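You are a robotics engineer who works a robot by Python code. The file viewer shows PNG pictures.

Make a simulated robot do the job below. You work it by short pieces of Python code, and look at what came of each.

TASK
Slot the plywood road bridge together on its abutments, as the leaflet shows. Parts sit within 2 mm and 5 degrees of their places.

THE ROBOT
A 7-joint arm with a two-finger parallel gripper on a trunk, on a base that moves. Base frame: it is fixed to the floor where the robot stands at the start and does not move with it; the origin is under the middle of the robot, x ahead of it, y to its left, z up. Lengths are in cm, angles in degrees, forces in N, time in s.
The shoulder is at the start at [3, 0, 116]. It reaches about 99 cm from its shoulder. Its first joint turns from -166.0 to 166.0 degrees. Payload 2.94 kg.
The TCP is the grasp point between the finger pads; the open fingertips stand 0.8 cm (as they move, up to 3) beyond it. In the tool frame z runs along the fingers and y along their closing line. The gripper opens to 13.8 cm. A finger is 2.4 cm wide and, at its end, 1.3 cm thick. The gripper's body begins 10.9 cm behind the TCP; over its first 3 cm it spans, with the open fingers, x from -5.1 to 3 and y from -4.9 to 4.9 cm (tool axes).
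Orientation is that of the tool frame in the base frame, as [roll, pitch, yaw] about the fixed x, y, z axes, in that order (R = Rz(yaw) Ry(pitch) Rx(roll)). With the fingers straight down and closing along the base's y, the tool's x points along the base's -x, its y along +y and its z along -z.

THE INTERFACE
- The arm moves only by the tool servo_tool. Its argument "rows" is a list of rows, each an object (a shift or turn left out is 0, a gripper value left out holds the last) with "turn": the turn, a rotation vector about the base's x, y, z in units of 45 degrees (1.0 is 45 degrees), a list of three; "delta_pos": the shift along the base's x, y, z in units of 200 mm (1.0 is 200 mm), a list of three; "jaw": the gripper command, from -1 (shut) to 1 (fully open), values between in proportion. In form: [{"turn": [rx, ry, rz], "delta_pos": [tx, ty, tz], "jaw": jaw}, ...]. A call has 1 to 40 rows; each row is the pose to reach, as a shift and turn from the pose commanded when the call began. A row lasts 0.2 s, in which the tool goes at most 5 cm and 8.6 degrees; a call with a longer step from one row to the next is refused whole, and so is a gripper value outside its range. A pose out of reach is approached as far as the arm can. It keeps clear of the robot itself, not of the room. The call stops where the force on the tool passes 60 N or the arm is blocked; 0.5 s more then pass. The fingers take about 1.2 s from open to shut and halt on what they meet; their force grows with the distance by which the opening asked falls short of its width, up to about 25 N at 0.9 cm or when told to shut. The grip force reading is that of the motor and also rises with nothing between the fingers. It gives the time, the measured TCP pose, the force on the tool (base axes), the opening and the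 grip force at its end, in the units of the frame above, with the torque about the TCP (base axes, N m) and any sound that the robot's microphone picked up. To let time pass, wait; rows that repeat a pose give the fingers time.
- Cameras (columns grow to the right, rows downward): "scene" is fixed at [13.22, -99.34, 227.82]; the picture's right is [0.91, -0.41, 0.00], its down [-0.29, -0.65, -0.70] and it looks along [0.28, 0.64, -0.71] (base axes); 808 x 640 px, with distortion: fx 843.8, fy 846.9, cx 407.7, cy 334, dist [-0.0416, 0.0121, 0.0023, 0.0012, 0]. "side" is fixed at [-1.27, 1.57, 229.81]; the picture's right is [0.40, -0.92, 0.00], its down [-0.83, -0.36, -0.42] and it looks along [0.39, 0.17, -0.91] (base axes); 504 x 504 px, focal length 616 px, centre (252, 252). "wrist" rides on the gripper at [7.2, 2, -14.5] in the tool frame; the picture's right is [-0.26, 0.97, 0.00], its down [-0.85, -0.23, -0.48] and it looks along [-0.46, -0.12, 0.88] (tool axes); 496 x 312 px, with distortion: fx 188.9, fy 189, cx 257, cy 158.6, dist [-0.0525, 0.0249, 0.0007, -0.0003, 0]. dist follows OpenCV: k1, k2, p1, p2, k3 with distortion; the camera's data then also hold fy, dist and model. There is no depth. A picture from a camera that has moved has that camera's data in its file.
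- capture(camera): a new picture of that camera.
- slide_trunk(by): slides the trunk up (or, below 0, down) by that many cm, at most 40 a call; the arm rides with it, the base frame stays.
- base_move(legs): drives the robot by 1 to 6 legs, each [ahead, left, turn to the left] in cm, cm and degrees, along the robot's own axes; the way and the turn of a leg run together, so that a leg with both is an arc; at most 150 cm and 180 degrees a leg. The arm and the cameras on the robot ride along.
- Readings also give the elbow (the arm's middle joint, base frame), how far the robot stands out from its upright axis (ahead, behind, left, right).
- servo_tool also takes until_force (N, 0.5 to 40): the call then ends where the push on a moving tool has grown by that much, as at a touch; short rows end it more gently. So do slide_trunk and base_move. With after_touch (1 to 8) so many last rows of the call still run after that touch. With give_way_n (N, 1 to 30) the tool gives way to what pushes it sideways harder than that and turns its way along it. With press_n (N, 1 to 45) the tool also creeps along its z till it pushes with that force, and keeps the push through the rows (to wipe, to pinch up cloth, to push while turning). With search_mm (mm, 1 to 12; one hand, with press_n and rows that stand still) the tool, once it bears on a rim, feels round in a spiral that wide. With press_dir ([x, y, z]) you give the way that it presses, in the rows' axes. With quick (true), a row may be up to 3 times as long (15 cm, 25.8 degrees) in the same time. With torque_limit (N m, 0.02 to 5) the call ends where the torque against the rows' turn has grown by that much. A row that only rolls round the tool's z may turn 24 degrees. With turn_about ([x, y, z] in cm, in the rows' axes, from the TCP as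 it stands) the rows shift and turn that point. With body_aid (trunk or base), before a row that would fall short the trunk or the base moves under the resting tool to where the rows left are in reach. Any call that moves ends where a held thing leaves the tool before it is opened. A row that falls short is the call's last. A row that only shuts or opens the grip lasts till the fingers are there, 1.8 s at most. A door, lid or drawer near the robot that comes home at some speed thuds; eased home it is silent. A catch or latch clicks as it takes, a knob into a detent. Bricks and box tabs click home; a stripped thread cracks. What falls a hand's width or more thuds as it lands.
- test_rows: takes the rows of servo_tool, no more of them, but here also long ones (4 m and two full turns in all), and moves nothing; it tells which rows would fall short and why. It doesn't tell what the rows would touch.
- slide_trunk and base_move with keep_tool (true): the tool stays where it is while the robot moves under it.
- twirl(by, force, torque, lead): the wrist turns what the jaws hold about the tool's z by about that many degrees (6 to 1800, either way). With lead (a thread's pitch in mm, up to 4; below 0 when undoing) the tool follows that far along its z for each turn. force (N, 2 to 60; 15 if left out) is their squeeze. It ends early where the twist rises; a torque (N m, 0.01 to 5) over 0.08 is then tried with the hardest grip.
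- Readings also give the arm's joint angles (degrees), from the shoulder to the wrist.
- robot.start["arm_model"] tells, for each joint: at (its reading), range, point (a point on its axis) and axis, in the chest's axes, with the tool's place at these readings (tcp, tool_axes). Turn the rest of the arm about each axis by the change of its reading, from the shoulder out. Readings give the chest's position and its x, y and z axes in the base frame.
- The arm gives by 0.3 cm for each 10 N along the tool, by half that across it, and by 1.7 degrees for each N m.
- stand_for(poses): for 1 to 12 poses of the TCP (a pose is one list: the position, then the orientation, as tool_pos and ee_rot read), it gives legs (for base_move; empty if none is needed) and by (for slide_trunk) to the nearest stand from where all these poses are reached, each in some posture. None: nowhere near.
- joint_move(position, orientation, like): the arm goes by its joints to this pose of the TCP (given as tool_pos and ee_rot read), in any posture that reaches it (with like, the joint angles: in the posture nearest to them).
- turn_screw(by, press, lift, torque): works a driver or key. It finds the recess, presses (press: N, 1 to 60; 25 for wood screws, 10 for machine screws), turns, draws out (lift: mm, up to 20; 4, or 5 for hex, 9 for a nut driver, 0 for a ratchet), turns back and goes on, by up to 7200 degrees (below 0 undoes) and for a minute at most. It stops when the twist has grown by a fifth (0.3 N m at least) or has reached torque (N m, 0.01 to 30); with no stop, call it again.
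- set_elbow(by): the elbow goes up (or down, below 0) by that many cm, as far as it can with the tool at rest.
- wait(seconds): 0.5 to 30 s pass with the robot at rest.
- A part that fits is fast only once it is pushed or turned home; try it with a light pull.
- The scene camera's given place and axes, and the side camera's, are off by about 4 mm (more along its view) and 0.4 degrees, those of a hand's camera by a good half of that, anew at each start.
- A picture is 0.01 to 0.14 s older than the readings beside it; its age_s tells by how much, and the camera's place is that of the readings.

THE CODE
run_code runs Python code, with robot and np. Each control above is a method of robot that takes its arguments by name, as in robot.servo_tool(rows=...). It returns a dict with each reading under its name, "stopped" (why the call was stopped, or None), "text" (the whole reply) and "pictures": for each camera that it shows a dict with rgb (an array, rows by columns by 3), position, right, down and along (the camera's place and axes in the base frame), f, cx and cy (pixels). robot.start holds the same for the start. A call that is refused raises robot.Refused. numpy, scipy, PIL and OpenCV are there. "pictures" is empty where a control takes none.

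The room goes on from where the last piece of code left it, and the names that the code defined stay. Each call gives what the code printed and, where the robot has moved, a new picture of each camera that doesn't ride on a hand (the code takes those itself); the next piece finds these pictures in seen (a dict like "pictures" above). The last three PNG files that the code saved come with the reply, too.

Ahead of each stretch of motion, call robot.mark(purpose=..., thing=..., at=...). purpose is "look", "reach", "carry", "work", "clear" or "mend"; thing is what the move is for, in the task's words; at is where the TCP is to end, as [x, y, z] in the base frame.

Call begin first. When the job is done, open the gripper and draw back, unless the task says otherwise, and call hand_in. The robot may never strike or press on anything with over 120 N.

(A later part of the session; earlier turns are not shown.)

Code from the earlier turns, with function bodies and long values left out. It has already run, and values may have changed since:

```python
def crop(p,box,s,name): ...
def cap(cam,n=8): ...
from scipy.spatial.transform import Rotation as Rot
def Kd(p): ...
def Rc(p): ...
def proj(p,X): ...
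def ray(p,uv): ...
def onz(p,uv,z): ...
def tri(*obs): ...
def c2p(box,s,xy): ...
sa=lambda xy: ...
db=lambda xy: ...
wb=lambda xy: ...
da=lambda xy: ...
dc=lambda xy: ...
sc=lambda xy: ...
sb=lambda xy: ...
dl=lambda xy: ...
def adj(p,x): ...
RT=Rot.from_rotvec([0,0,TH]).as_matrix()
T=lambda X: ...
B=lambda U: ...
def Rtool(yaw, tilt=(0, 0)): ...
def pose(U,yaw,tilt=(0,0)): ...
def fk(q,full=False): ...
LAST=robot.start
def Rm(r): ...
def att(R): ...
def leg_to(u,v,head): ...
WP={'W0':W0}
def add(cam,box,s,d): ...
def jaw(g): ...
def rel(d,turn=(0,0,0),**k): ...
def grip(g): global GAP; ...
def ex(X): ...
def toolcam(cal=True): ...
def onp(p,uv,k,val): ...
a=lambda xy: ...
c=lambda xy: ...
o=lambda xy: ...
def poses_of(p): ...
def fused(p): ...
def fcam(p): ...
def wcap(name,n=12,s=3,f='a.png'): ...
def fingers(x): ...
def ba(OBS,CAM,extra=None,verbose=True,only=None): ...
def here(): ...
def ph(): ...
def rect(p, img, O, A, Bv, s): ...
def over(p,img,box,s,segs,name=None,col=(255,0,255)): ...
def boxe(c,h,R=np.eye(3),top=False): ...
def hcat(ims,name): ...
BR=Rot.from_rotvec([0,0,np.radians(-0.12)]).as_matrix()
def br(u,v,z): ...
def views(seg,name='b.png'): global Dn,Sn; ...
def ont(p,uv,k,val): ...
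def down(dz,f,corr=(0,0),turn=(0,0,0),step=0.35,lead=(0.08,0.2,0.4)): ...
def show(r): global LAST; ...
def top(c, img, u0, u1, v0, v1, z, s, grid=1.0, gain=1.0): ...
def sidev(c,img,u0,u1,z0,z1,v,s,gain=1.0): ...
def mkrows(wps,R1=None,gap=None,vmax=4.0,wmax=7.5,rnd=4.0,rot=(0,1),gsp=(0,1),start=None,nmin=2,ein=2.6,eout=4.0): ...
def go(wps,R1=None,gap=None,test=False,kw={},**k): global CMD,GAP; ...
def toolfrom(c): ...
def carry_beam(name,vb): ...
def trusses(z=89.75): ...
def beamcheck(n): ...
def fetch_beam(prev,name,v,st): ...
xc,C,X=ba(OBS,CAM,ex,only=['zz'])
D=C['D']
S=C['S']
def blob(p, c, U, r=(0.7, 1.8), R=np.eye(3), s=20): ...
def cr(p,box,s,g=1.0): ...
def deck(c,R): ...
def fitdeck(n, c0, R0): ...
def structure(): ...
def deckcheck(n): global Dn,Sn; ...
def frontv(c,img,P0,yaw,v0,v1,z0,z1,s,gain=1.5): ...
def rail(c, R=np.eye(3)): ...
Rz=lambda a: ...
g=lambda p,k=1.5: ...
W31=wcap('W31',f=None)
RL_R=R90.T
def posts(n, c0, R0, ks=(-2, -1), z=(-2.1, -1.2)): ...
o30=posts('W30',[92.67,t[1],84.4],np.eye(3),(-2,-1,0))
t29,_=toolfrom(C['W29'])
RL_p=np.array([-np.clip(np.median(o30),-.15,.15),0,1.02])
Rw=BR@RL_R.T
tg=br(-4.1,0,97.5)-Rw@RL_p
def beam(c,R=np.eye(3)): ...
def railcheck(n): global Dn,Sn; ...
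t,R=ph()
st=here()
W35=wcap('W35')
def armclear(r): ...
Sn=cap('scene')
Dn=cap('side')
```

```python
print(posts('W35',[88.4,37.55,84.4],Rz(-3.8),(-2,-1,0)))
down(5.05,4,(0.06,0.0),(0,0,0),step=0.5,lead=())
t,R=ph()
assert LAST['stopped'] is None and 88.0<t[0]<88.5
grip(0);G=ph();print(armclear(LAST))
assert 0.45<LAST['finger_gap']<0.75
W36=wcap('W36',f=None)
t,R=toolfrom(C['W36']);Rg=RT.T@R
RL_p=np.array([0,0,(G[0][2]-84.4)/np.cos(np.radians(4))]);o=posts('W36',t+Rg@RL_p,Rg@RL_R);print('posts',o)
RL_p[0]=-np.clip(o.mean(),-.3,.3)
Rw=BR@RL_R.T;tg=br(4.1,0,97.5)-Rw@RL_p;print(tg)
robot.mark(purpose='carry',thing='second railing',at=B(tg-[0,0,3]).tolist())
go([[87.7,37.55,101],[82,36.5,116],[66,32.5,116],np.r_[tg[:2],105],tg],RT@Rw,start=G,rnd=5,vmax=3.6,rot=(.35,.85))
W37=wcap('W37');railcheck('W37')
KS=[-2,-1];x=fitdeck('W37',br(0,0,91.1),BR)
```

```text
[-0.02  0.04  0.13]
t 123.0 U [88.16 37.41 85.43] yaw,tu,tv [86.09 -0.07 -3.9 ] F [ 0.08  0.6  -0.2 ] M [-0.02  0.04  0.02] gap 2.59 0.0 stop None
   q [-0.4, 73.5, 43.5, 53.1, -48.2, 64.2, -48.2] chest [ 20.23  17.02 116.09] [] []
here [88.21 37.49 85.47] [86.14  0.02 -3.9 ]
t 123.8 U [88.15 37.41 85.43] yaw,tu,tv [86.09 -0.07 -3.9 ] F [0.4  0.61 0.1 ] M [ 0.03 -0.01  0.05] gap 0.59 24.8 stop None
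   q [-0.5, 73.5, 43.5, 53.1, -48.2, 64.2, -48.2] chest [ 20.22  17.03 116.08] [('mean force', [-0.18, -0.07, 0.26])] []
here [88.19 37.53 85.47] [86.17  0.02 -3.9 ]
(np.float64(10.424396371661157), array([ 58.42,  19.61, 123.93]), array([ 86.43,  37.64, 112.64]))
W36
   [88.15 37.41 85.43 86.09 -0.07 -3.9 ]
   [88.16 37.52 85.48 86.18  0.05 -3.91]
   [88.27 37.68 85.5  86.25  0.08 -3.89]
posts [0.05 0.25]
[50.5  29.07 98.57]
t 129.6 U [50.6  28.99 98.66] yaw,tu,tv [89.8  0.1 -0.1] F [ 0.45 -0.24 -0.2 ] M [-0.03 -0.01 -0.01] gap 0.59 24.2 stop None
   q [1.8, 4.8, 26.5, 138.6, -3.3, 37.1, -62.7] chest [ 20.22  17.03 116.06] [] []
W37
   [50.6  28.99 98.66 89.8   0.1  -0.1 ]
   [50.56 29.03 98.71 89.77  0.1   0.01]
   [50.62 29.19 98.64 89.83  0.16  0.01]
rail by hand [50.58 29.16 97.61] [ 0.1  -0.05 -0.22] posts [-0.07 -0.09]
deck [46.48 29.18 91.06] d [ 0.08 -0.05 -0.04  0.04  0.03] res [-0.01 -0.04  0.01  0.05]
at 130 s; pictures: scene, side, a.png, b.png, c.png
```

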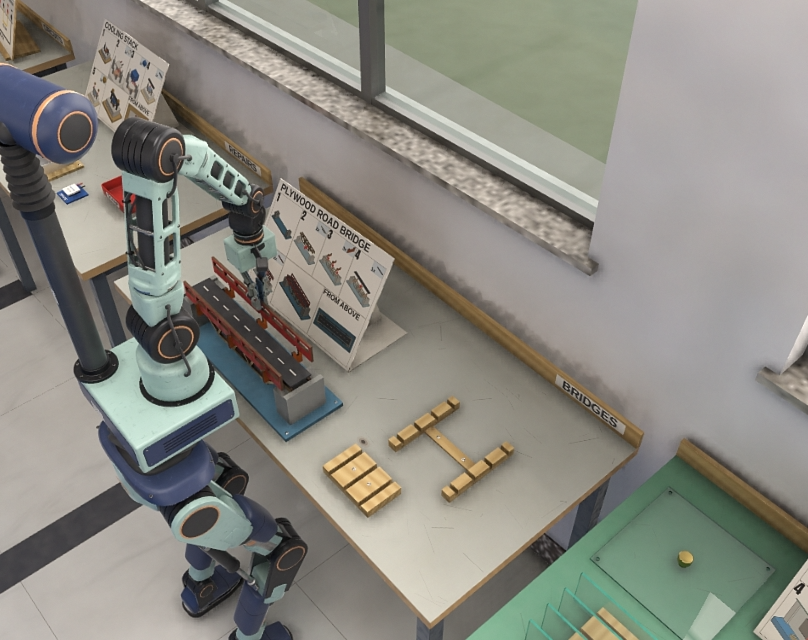

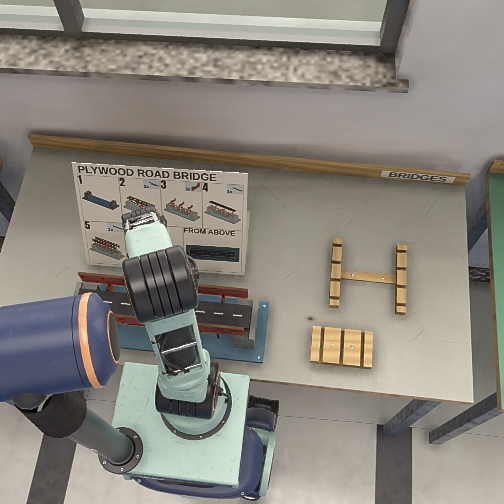

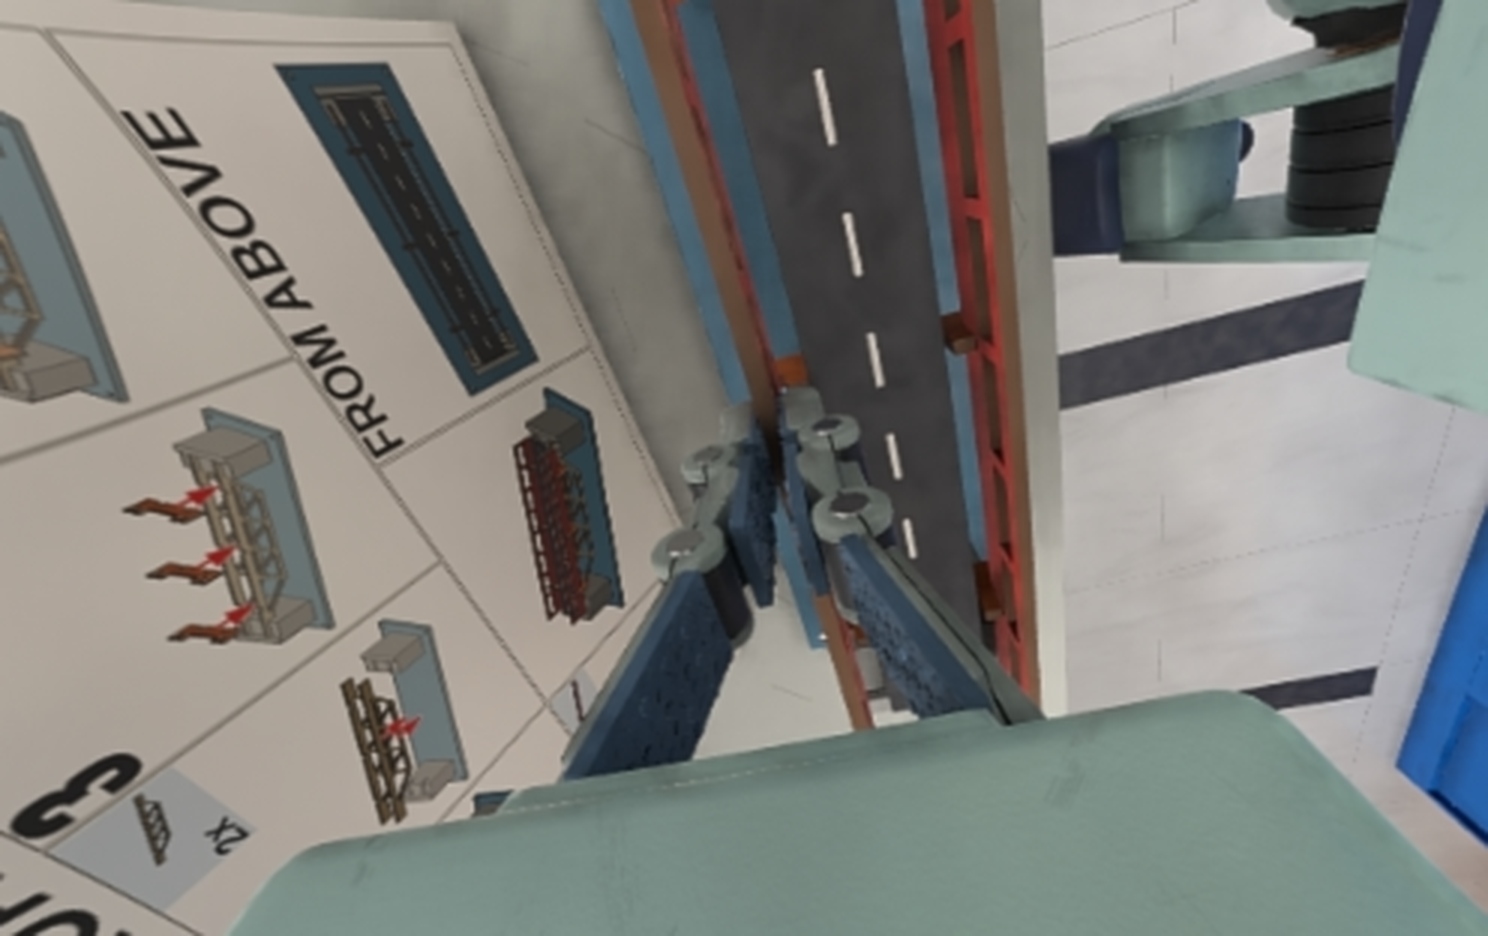

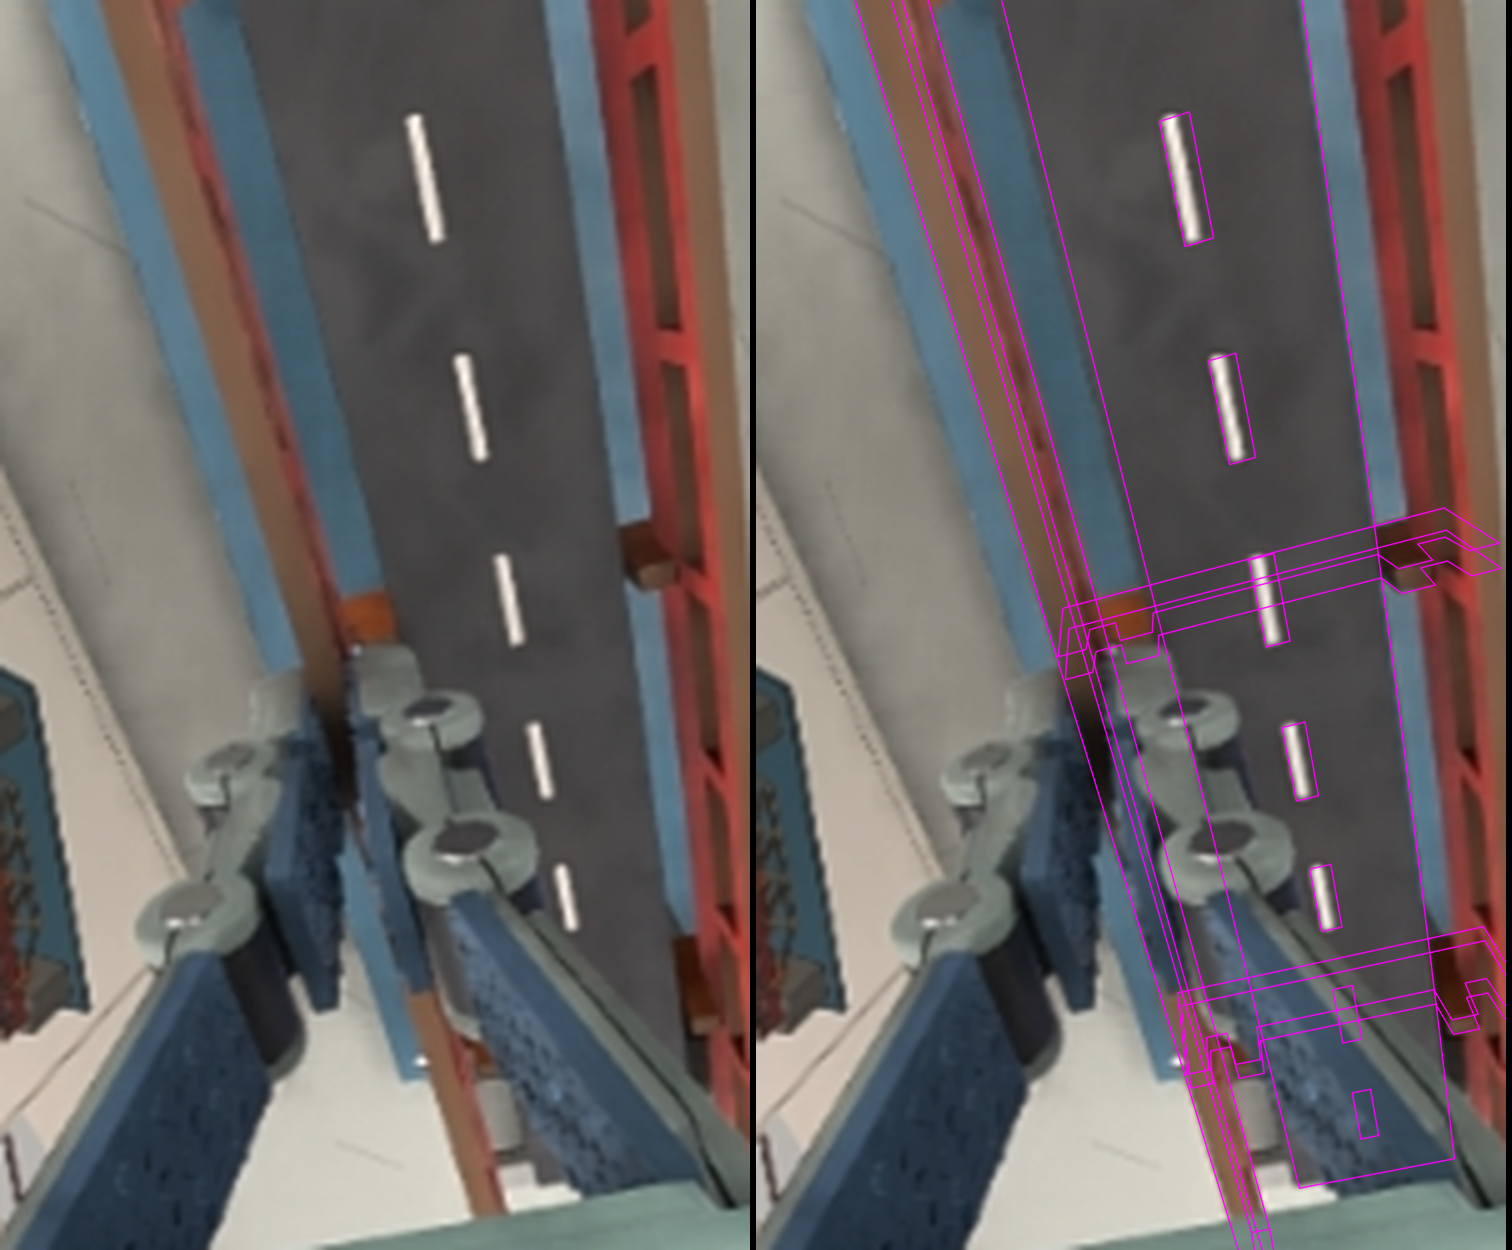

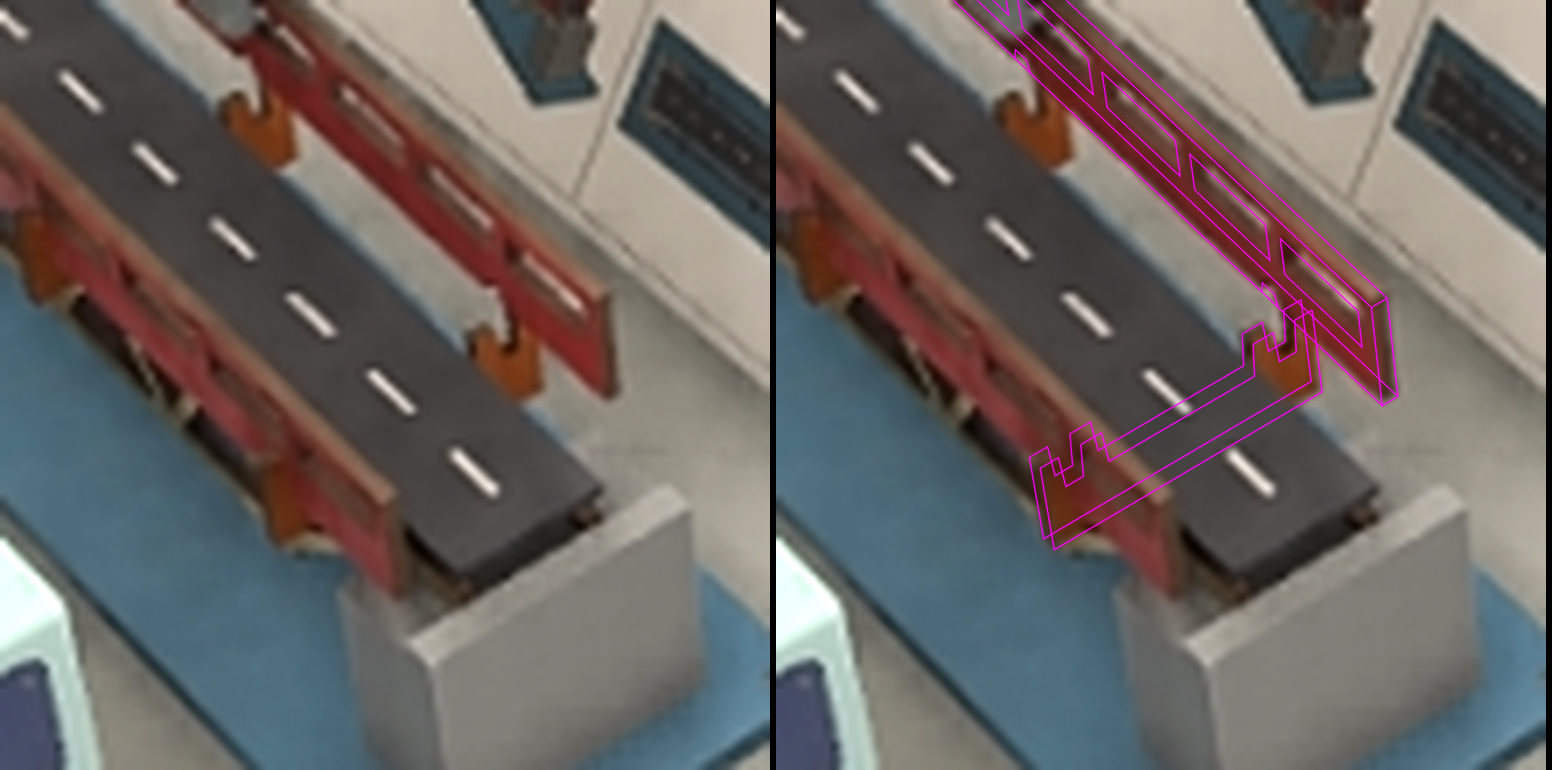

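```python
down(3.65,8,(-0.01,0.06),(0,0,0.06),lead=(0.2,),step=0.3)
t,R=ph();W38=wcap('W38');railcheck('W38')
KS=[-2,-1,0,1];x=fitdeck('W38',br(0,0,91.1),BR)
```

```text
t 132.8 U [50.67 29.15 95.54] yaw,tu,tv [89.7  0.2 -0.4] F [-0.64  1.98  3.6 ] M [-0.01 -0.01  0.03] gap 0.59 23.8 stop stopped in row 13: the force on the tool changed by as much as was asked; the commanded pose now lies on the row's line, as far along as the tool got
   q [0.1, 10.2, 25.4, 140.1, -8.3, 30.7, -57.8] chest [ 20.21  17.03 116.06] [] []
here [50.67 29.17 95.5 ] [89.8   0.21 -0.29]
W38
   [50.67 29.15 95.54 89.7   0.2  -0.4 ]
   [50.65 29.13 95.49 89.93  0.21 -0.29]
   [50.68 29.25 95.47 89.76  0.22 -0.18]
rail by hand [50.66 29.29 94.44] [ 0.21 -0.34 -0.18] posts [-0.03  0.01]
deck [46.58 29.16 91.16] d [ 0.18 -0.07  0.06 -0.14  0.02] res [ 0.01  0.01  0.03  0.12 -0.07 -0.27  0.03  0.13]
at 133 s; pictures: scene, side, a.png, b.png, c.png
```

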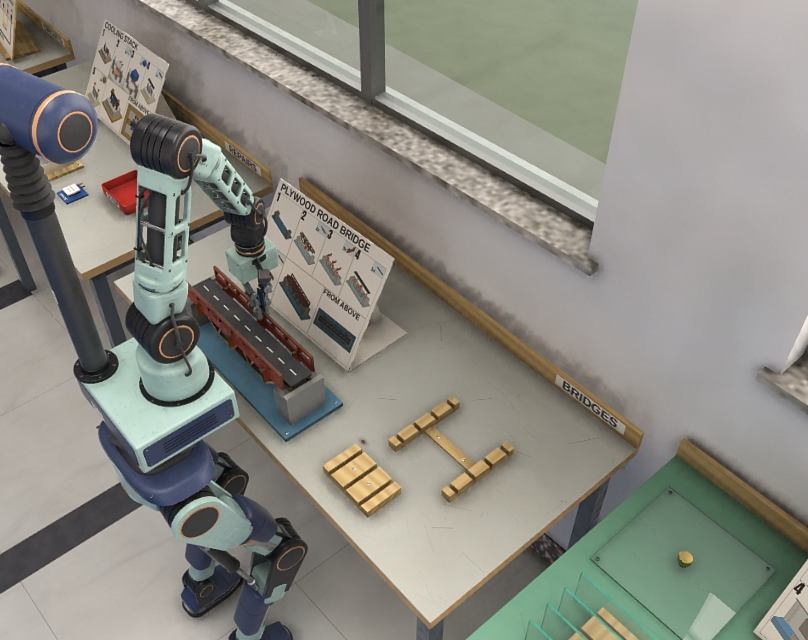

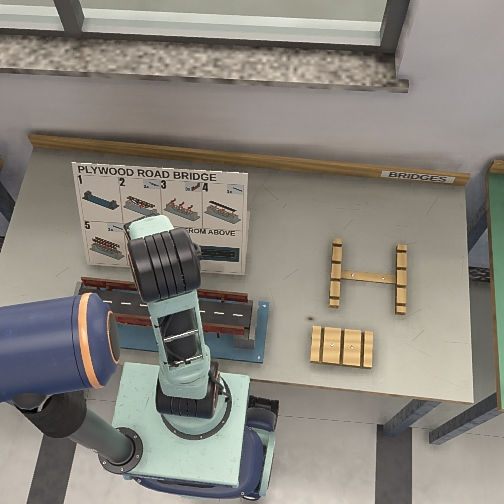

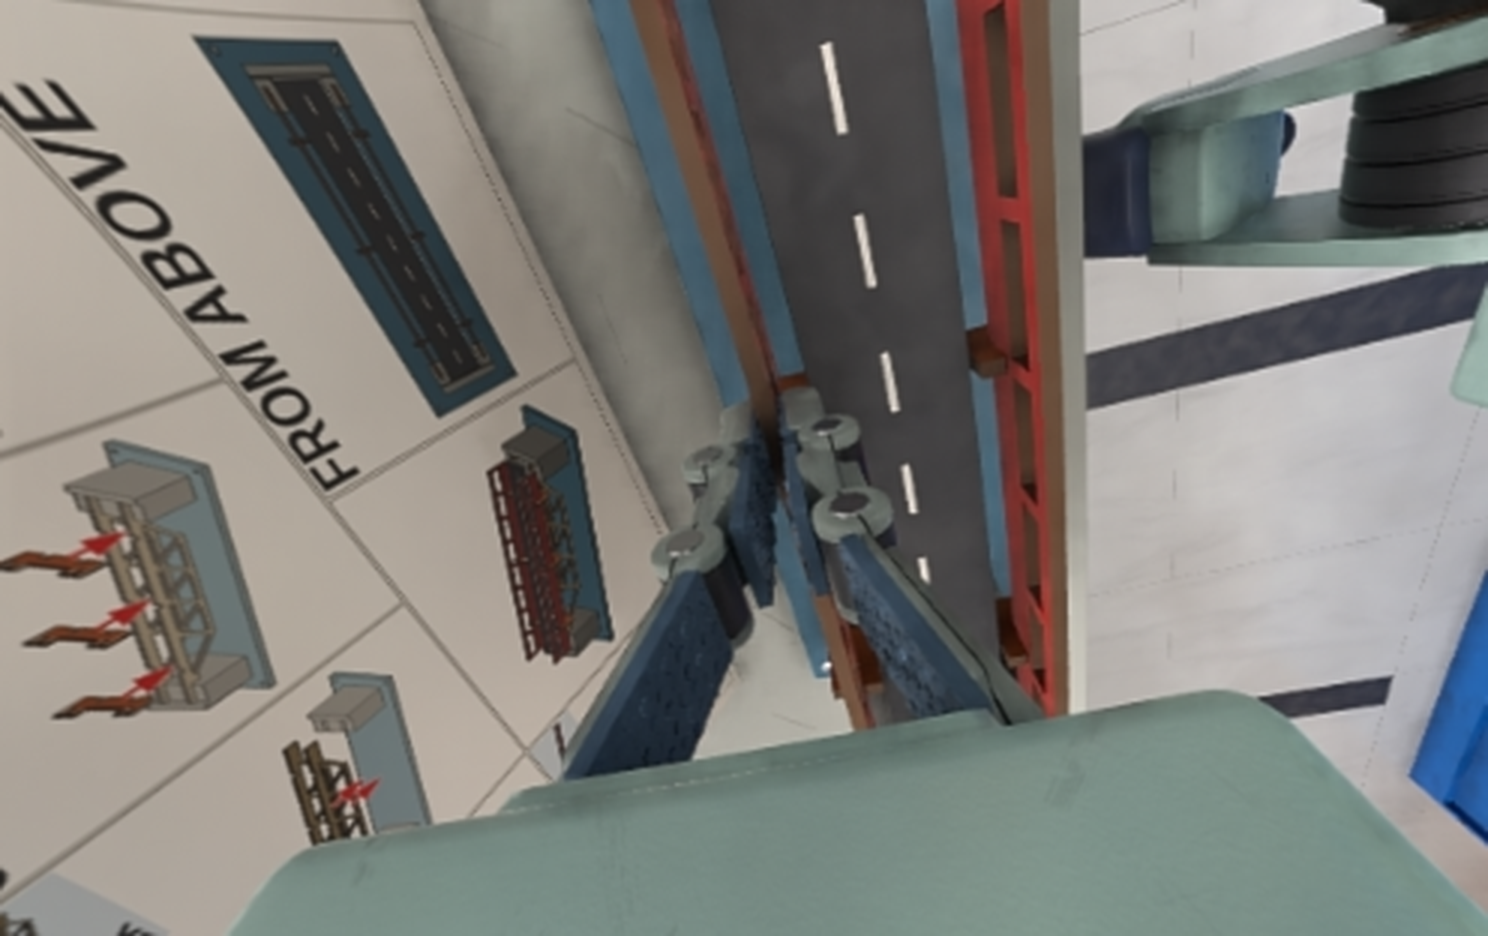

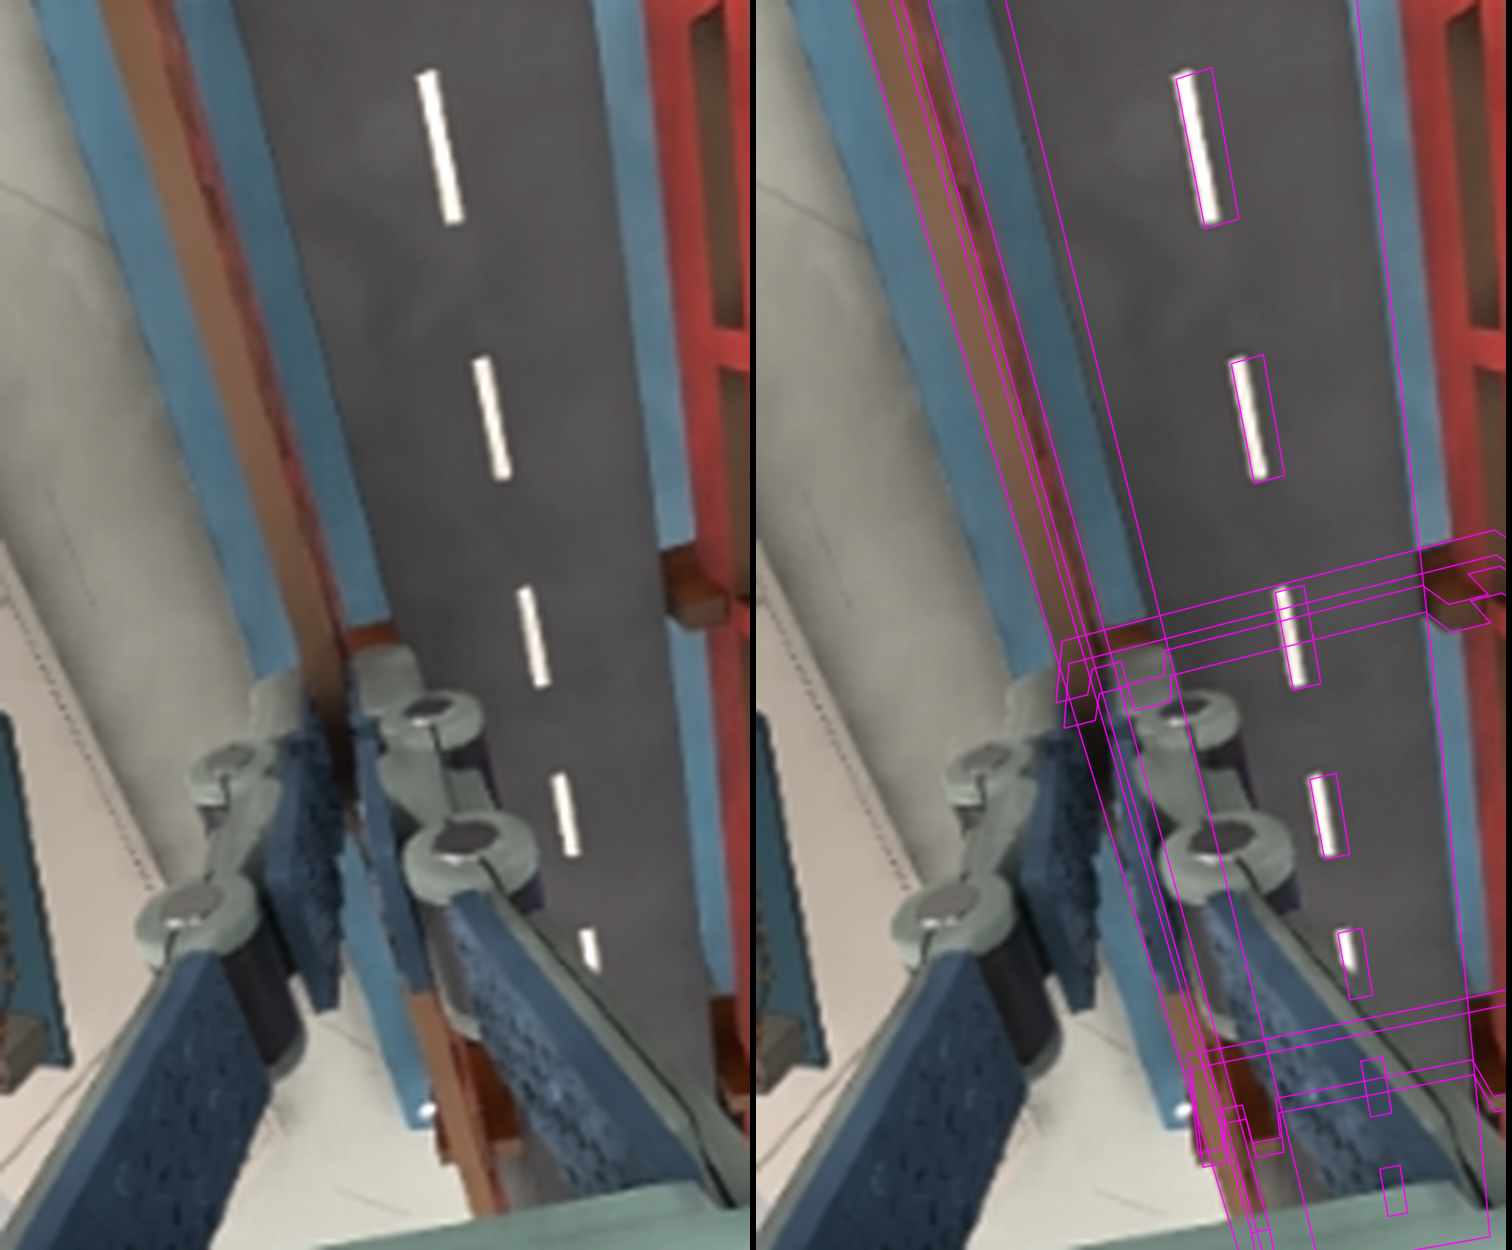

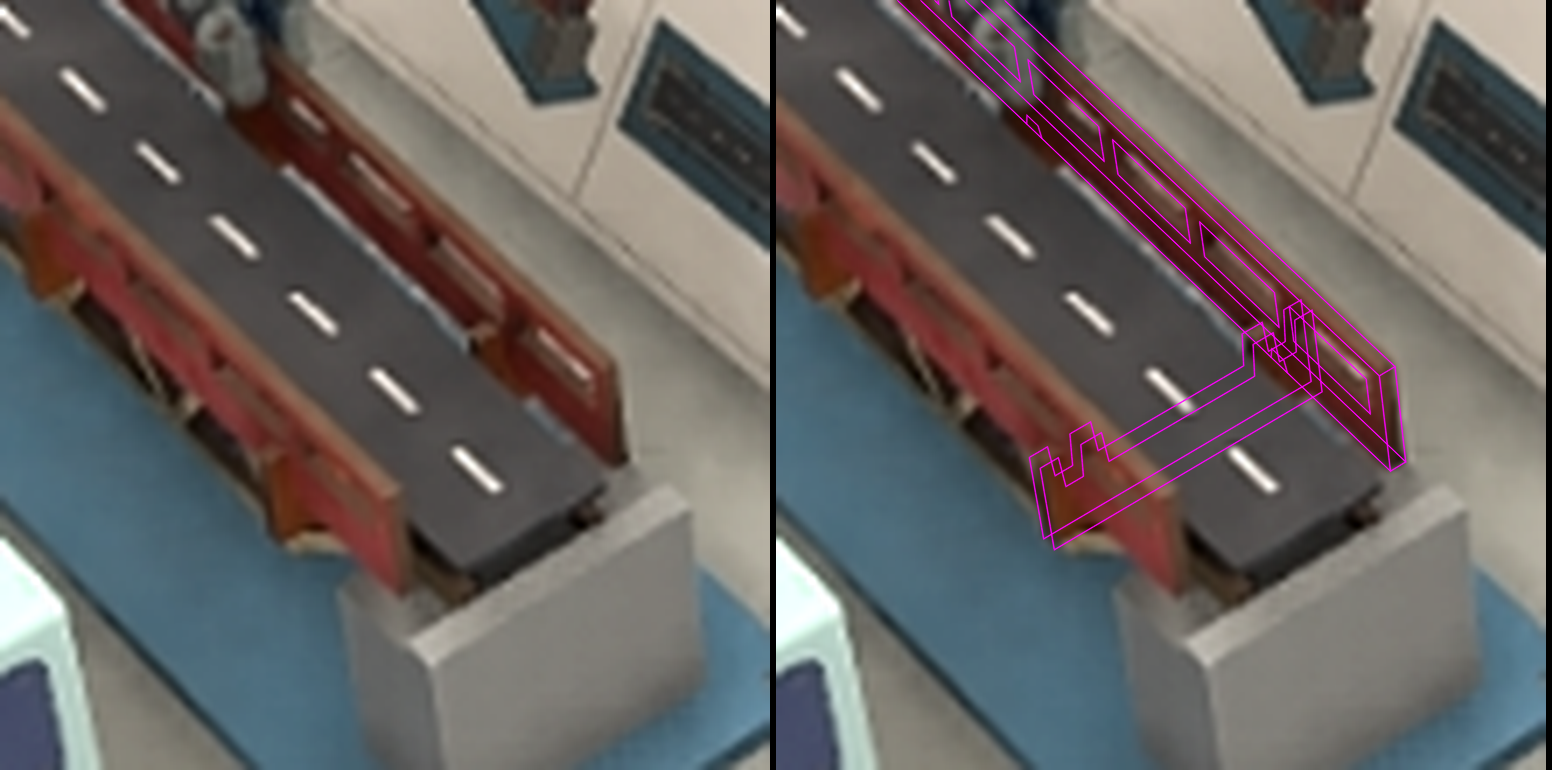

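```python
def deckfixed(Si,Di,ks,kd):
    o=[]
    for c_,p,kk,n in ((S,Si,ks,'S'),(D,Di,kd,'D')):
        d=np.array([BR.T@(ont(c_,blob(p,c_,br(.1,4.5*k,91.12),R=BR),2,91.12)-br(0,4.5*k,91.12)) for k in kk]);print(n,'du',d[:,0],'dv',d[:,1],'mean',d.mean(0)[:2])
deckfixed(Sn,Dn,range(-4,4),[-4,-3,2,3])
def abut():
    o=[]
    for s_ in (-1,1):
        o+=boxe(br(0,s_*21.85,88.65),[5,.65,1],BR,top=True)+[[br(-5,s_*21.2,89.1),br(-5,s_*17.45,89.1),br(5,s_*17.45,89.1),br(5,s_*21.2,89.1)]]
    return o
def board(n,vs):
    # far edge of the blue base plate in a wrist picture, against its nominal place
    im=rect(C[n],WP[n]['rgb'],br(9.2,vs[1],80.9),BR@[0,vs[0]-vs[1],0],BR@[-2.4,0,0],50).astype(float)
    pr=(im[...,0]-im[...,2]).mean(1);u=9.2-(np.arange(len(pr))+.5)/50;gd=np.clip(-np.gradient(pr),0,None);gd=np.clip(gd-.4*gd.max(),0,None)
    return round((u*gd).sum()/gd.sum(),3)
print({n:board(n,(-11,-3)) for n in ['W4','W5','W6','W7','W10','W26','W27','W37','W38']})
hcat([over(S,g(Sn,1.2),(262,340,335,420),10,abut()),over(D,g(Dn,1.1),(200,280,275,360),10,abut())],'a.png')
S38,D38=Sn,Dn
```

```text
S du [0.18 0.17 0.16 0.16 0.14 0.14 0.13 0.13] dv [ 0.02  0.04 -0.06 -0.04 -0.06  0.09  0.19  0.09] mean [0.15 0.03]
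D du [0.2  0.2  0.16 0.16] dv [-0.07 -0.07 -0.01 -0.01] mean [ 0.18 -0.04]
{'W4': np.float64(8.096), 'W5': np.float64(7.949), 'W6': np.float64(8.002), 'W7': np.float64(8.093), 'W10': np.float64(7.969), 'W26': np.float64(7.968), 'W27': np.float64(8.064), 'W37': np.float64(8.082), 'W38': np.float64(8.067)}
at 133 s; pictures: a.png
```

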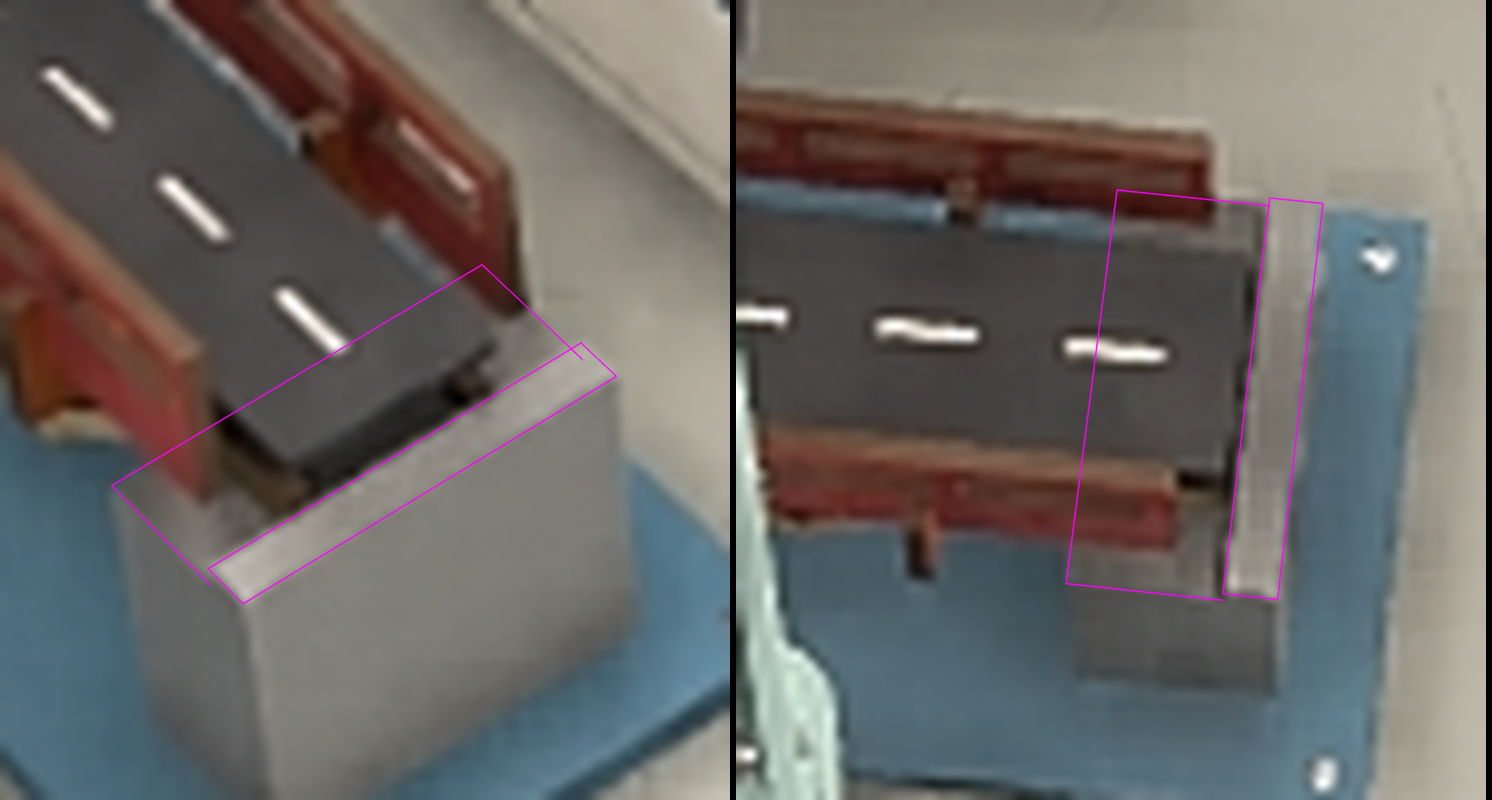

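```python
robot.mark(purpose='work',thing='second railing',at=B([50.52,29.17,95.5]).tolist())
show(robot.servo_tool(rows=[{'delta_pos':(B([-0.16*k,0.02*k,0.04*k])/20).tolist()} for k in (.34,.67,1)],until_force=8))
t,R=ph();W39=wcap('W39',f=None);Sn=cap('scene');Dn=cap('side')
deckfixed(Sn,Dn,range(-4,4),[-4,-3,2,3]);print(board('W39',(-11,-3)));x=fitdeck('W39',br(0,0,91.1),BR)
```

```text
t 133.7 U [50.46 29.01 95.56] yaw,tu,tv [89.7  0.2 -0.4] F [1.82 0.8  0.4 ] M [ 0.02 -0.02  0.03] gap 0.59 24.2 stop None
   q [0.1, 9.8, 25.5, 140.5, -8.1, 30.5, -57.9] chest [ 20.23  17.02 116.06] [] []
here [50.53 29.13 95.58] [89.77  0.23 -0.35]
W39
   [50.46 29.01 95.56 89.7   0.2  -0.4 ]
   [50.6  29.16 95.67 89.79  0.24 -0.34]
   [50.52 29.23 95.51 89.82  0.26 -0.32]
S du [0.07 0.06 0.06 0.06 0.05 0.05 0.04 0.03] dv [-0.04 -0.04 -0.13 -0.14 -0.03  0.02  0.11 -0.  ] mean [ 0.05 -0.03]
D du [0.1  0.08 0.07 0.07] dv [-0.07 -0.04  0.01 -0.09] mean [ 0.08 -0.05]
8.109
deck [46.53 29.17 91.21] d [ 0.13 -0.06  0.11  0.13 -0.09] res [-0.02 -0.07  0.07  0.32 -0.07 -0.34  0.01  0.07]
at 134 s; pictures: scene, side
```

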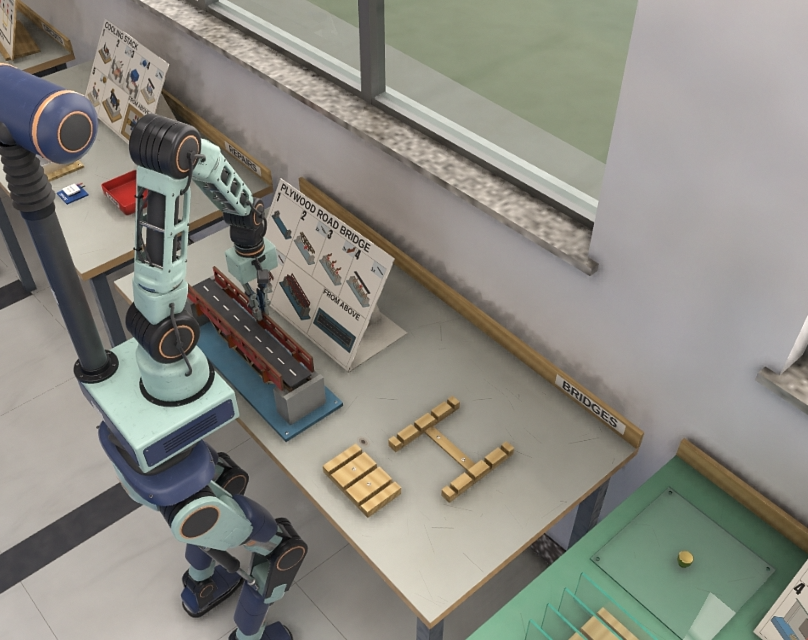

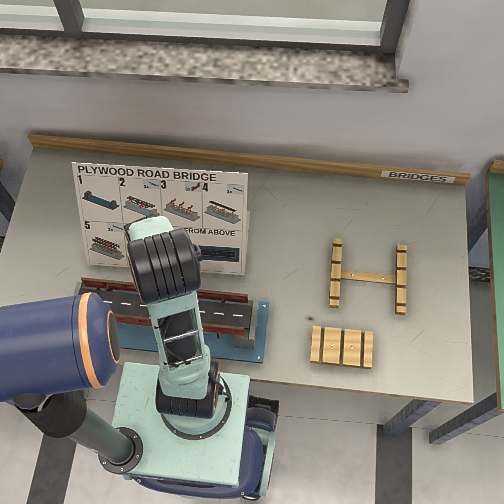

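```python
robot.mark(purpose='clear',thing='second railing',at=B([51,20,114]).tolist())
grip(3.0)
st=here()
go([np.r_[st[0][:2],104],[51,20,114]],Rtool(90),13.8,start=st,rnd=4,gsp=(.2,.95),vmax=3.2)
W40=wcap('W40');Sn=cap('scene');Dn=cap('side')
deckfixed(Sn,Dn,range(-4,4),[2,3])
full=lambda:sum([boxe(br(u,0,92.3),[.3,20,2.2],BR,top=True) for u in (-4.1,4.1)],[])+deck(br(0,0,91.1),BR)+abut()
hcat([over(S,g(Sn,1.2),(175,255,340,425),5,s_) for s_ in ([],full())],'b.png')
hcat([over(C['W40'],g(W40,1.2),(200,0,350,220),5,s_) for s_ in ([],full())],'c.png')
```

```text
t 134.4 U [50.32 29.03 95.46] yaw,tu,tv [89.8 -0.2  0. ] F [ 0.3  -0.72 -0.3 ] M [ 0.01 -0.   -0.01] gap 3.0 0.1 stop None
   q [-0.3, 10.1, 25.4, 140.3, -8.7, 30.9, -57.1] chest [ 20.22  17.02 116.06] [('mean force', [0.19, 0.31, 0.02])] []
t 137.4 U [ 50.96  19.84 114.04] yaw,tu,tv [89.9  0.2 -0.1] F [ 0.38  0.2  -0.1 ] M [ 0.02 -0.01  0.04] gap 13.83 0.0 stop None
   q [-6.9, -14.4, -0.6, 127.5, 0.1, 66.8, -83.9] chest [ 20.21  17.02 116.06] [] []
W40
   [ 50.96  19.84 114.04  89.9    0.2   -0.1 ]
   [ 50.86  19.94 114.06  90.08   0.22  -0.1 ]
   [ 50.99  20.08 114.01  90.06   0.25  -0.1 ]
S du [0.07 0.07 0.06 0.06 0.06 0.05 0.05 0.04] dv [-0.08 -0.06 -0.08 -0.1   0.01  0.02  0.14 -0.07] mean [ 0.06 -0.03]
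D du [0.09 0.08] dv [ 0.   -0.06] mean [ 0.08 -0.03]
at 137 s; pictures: scene, side, a.png, b.png, c.png
```

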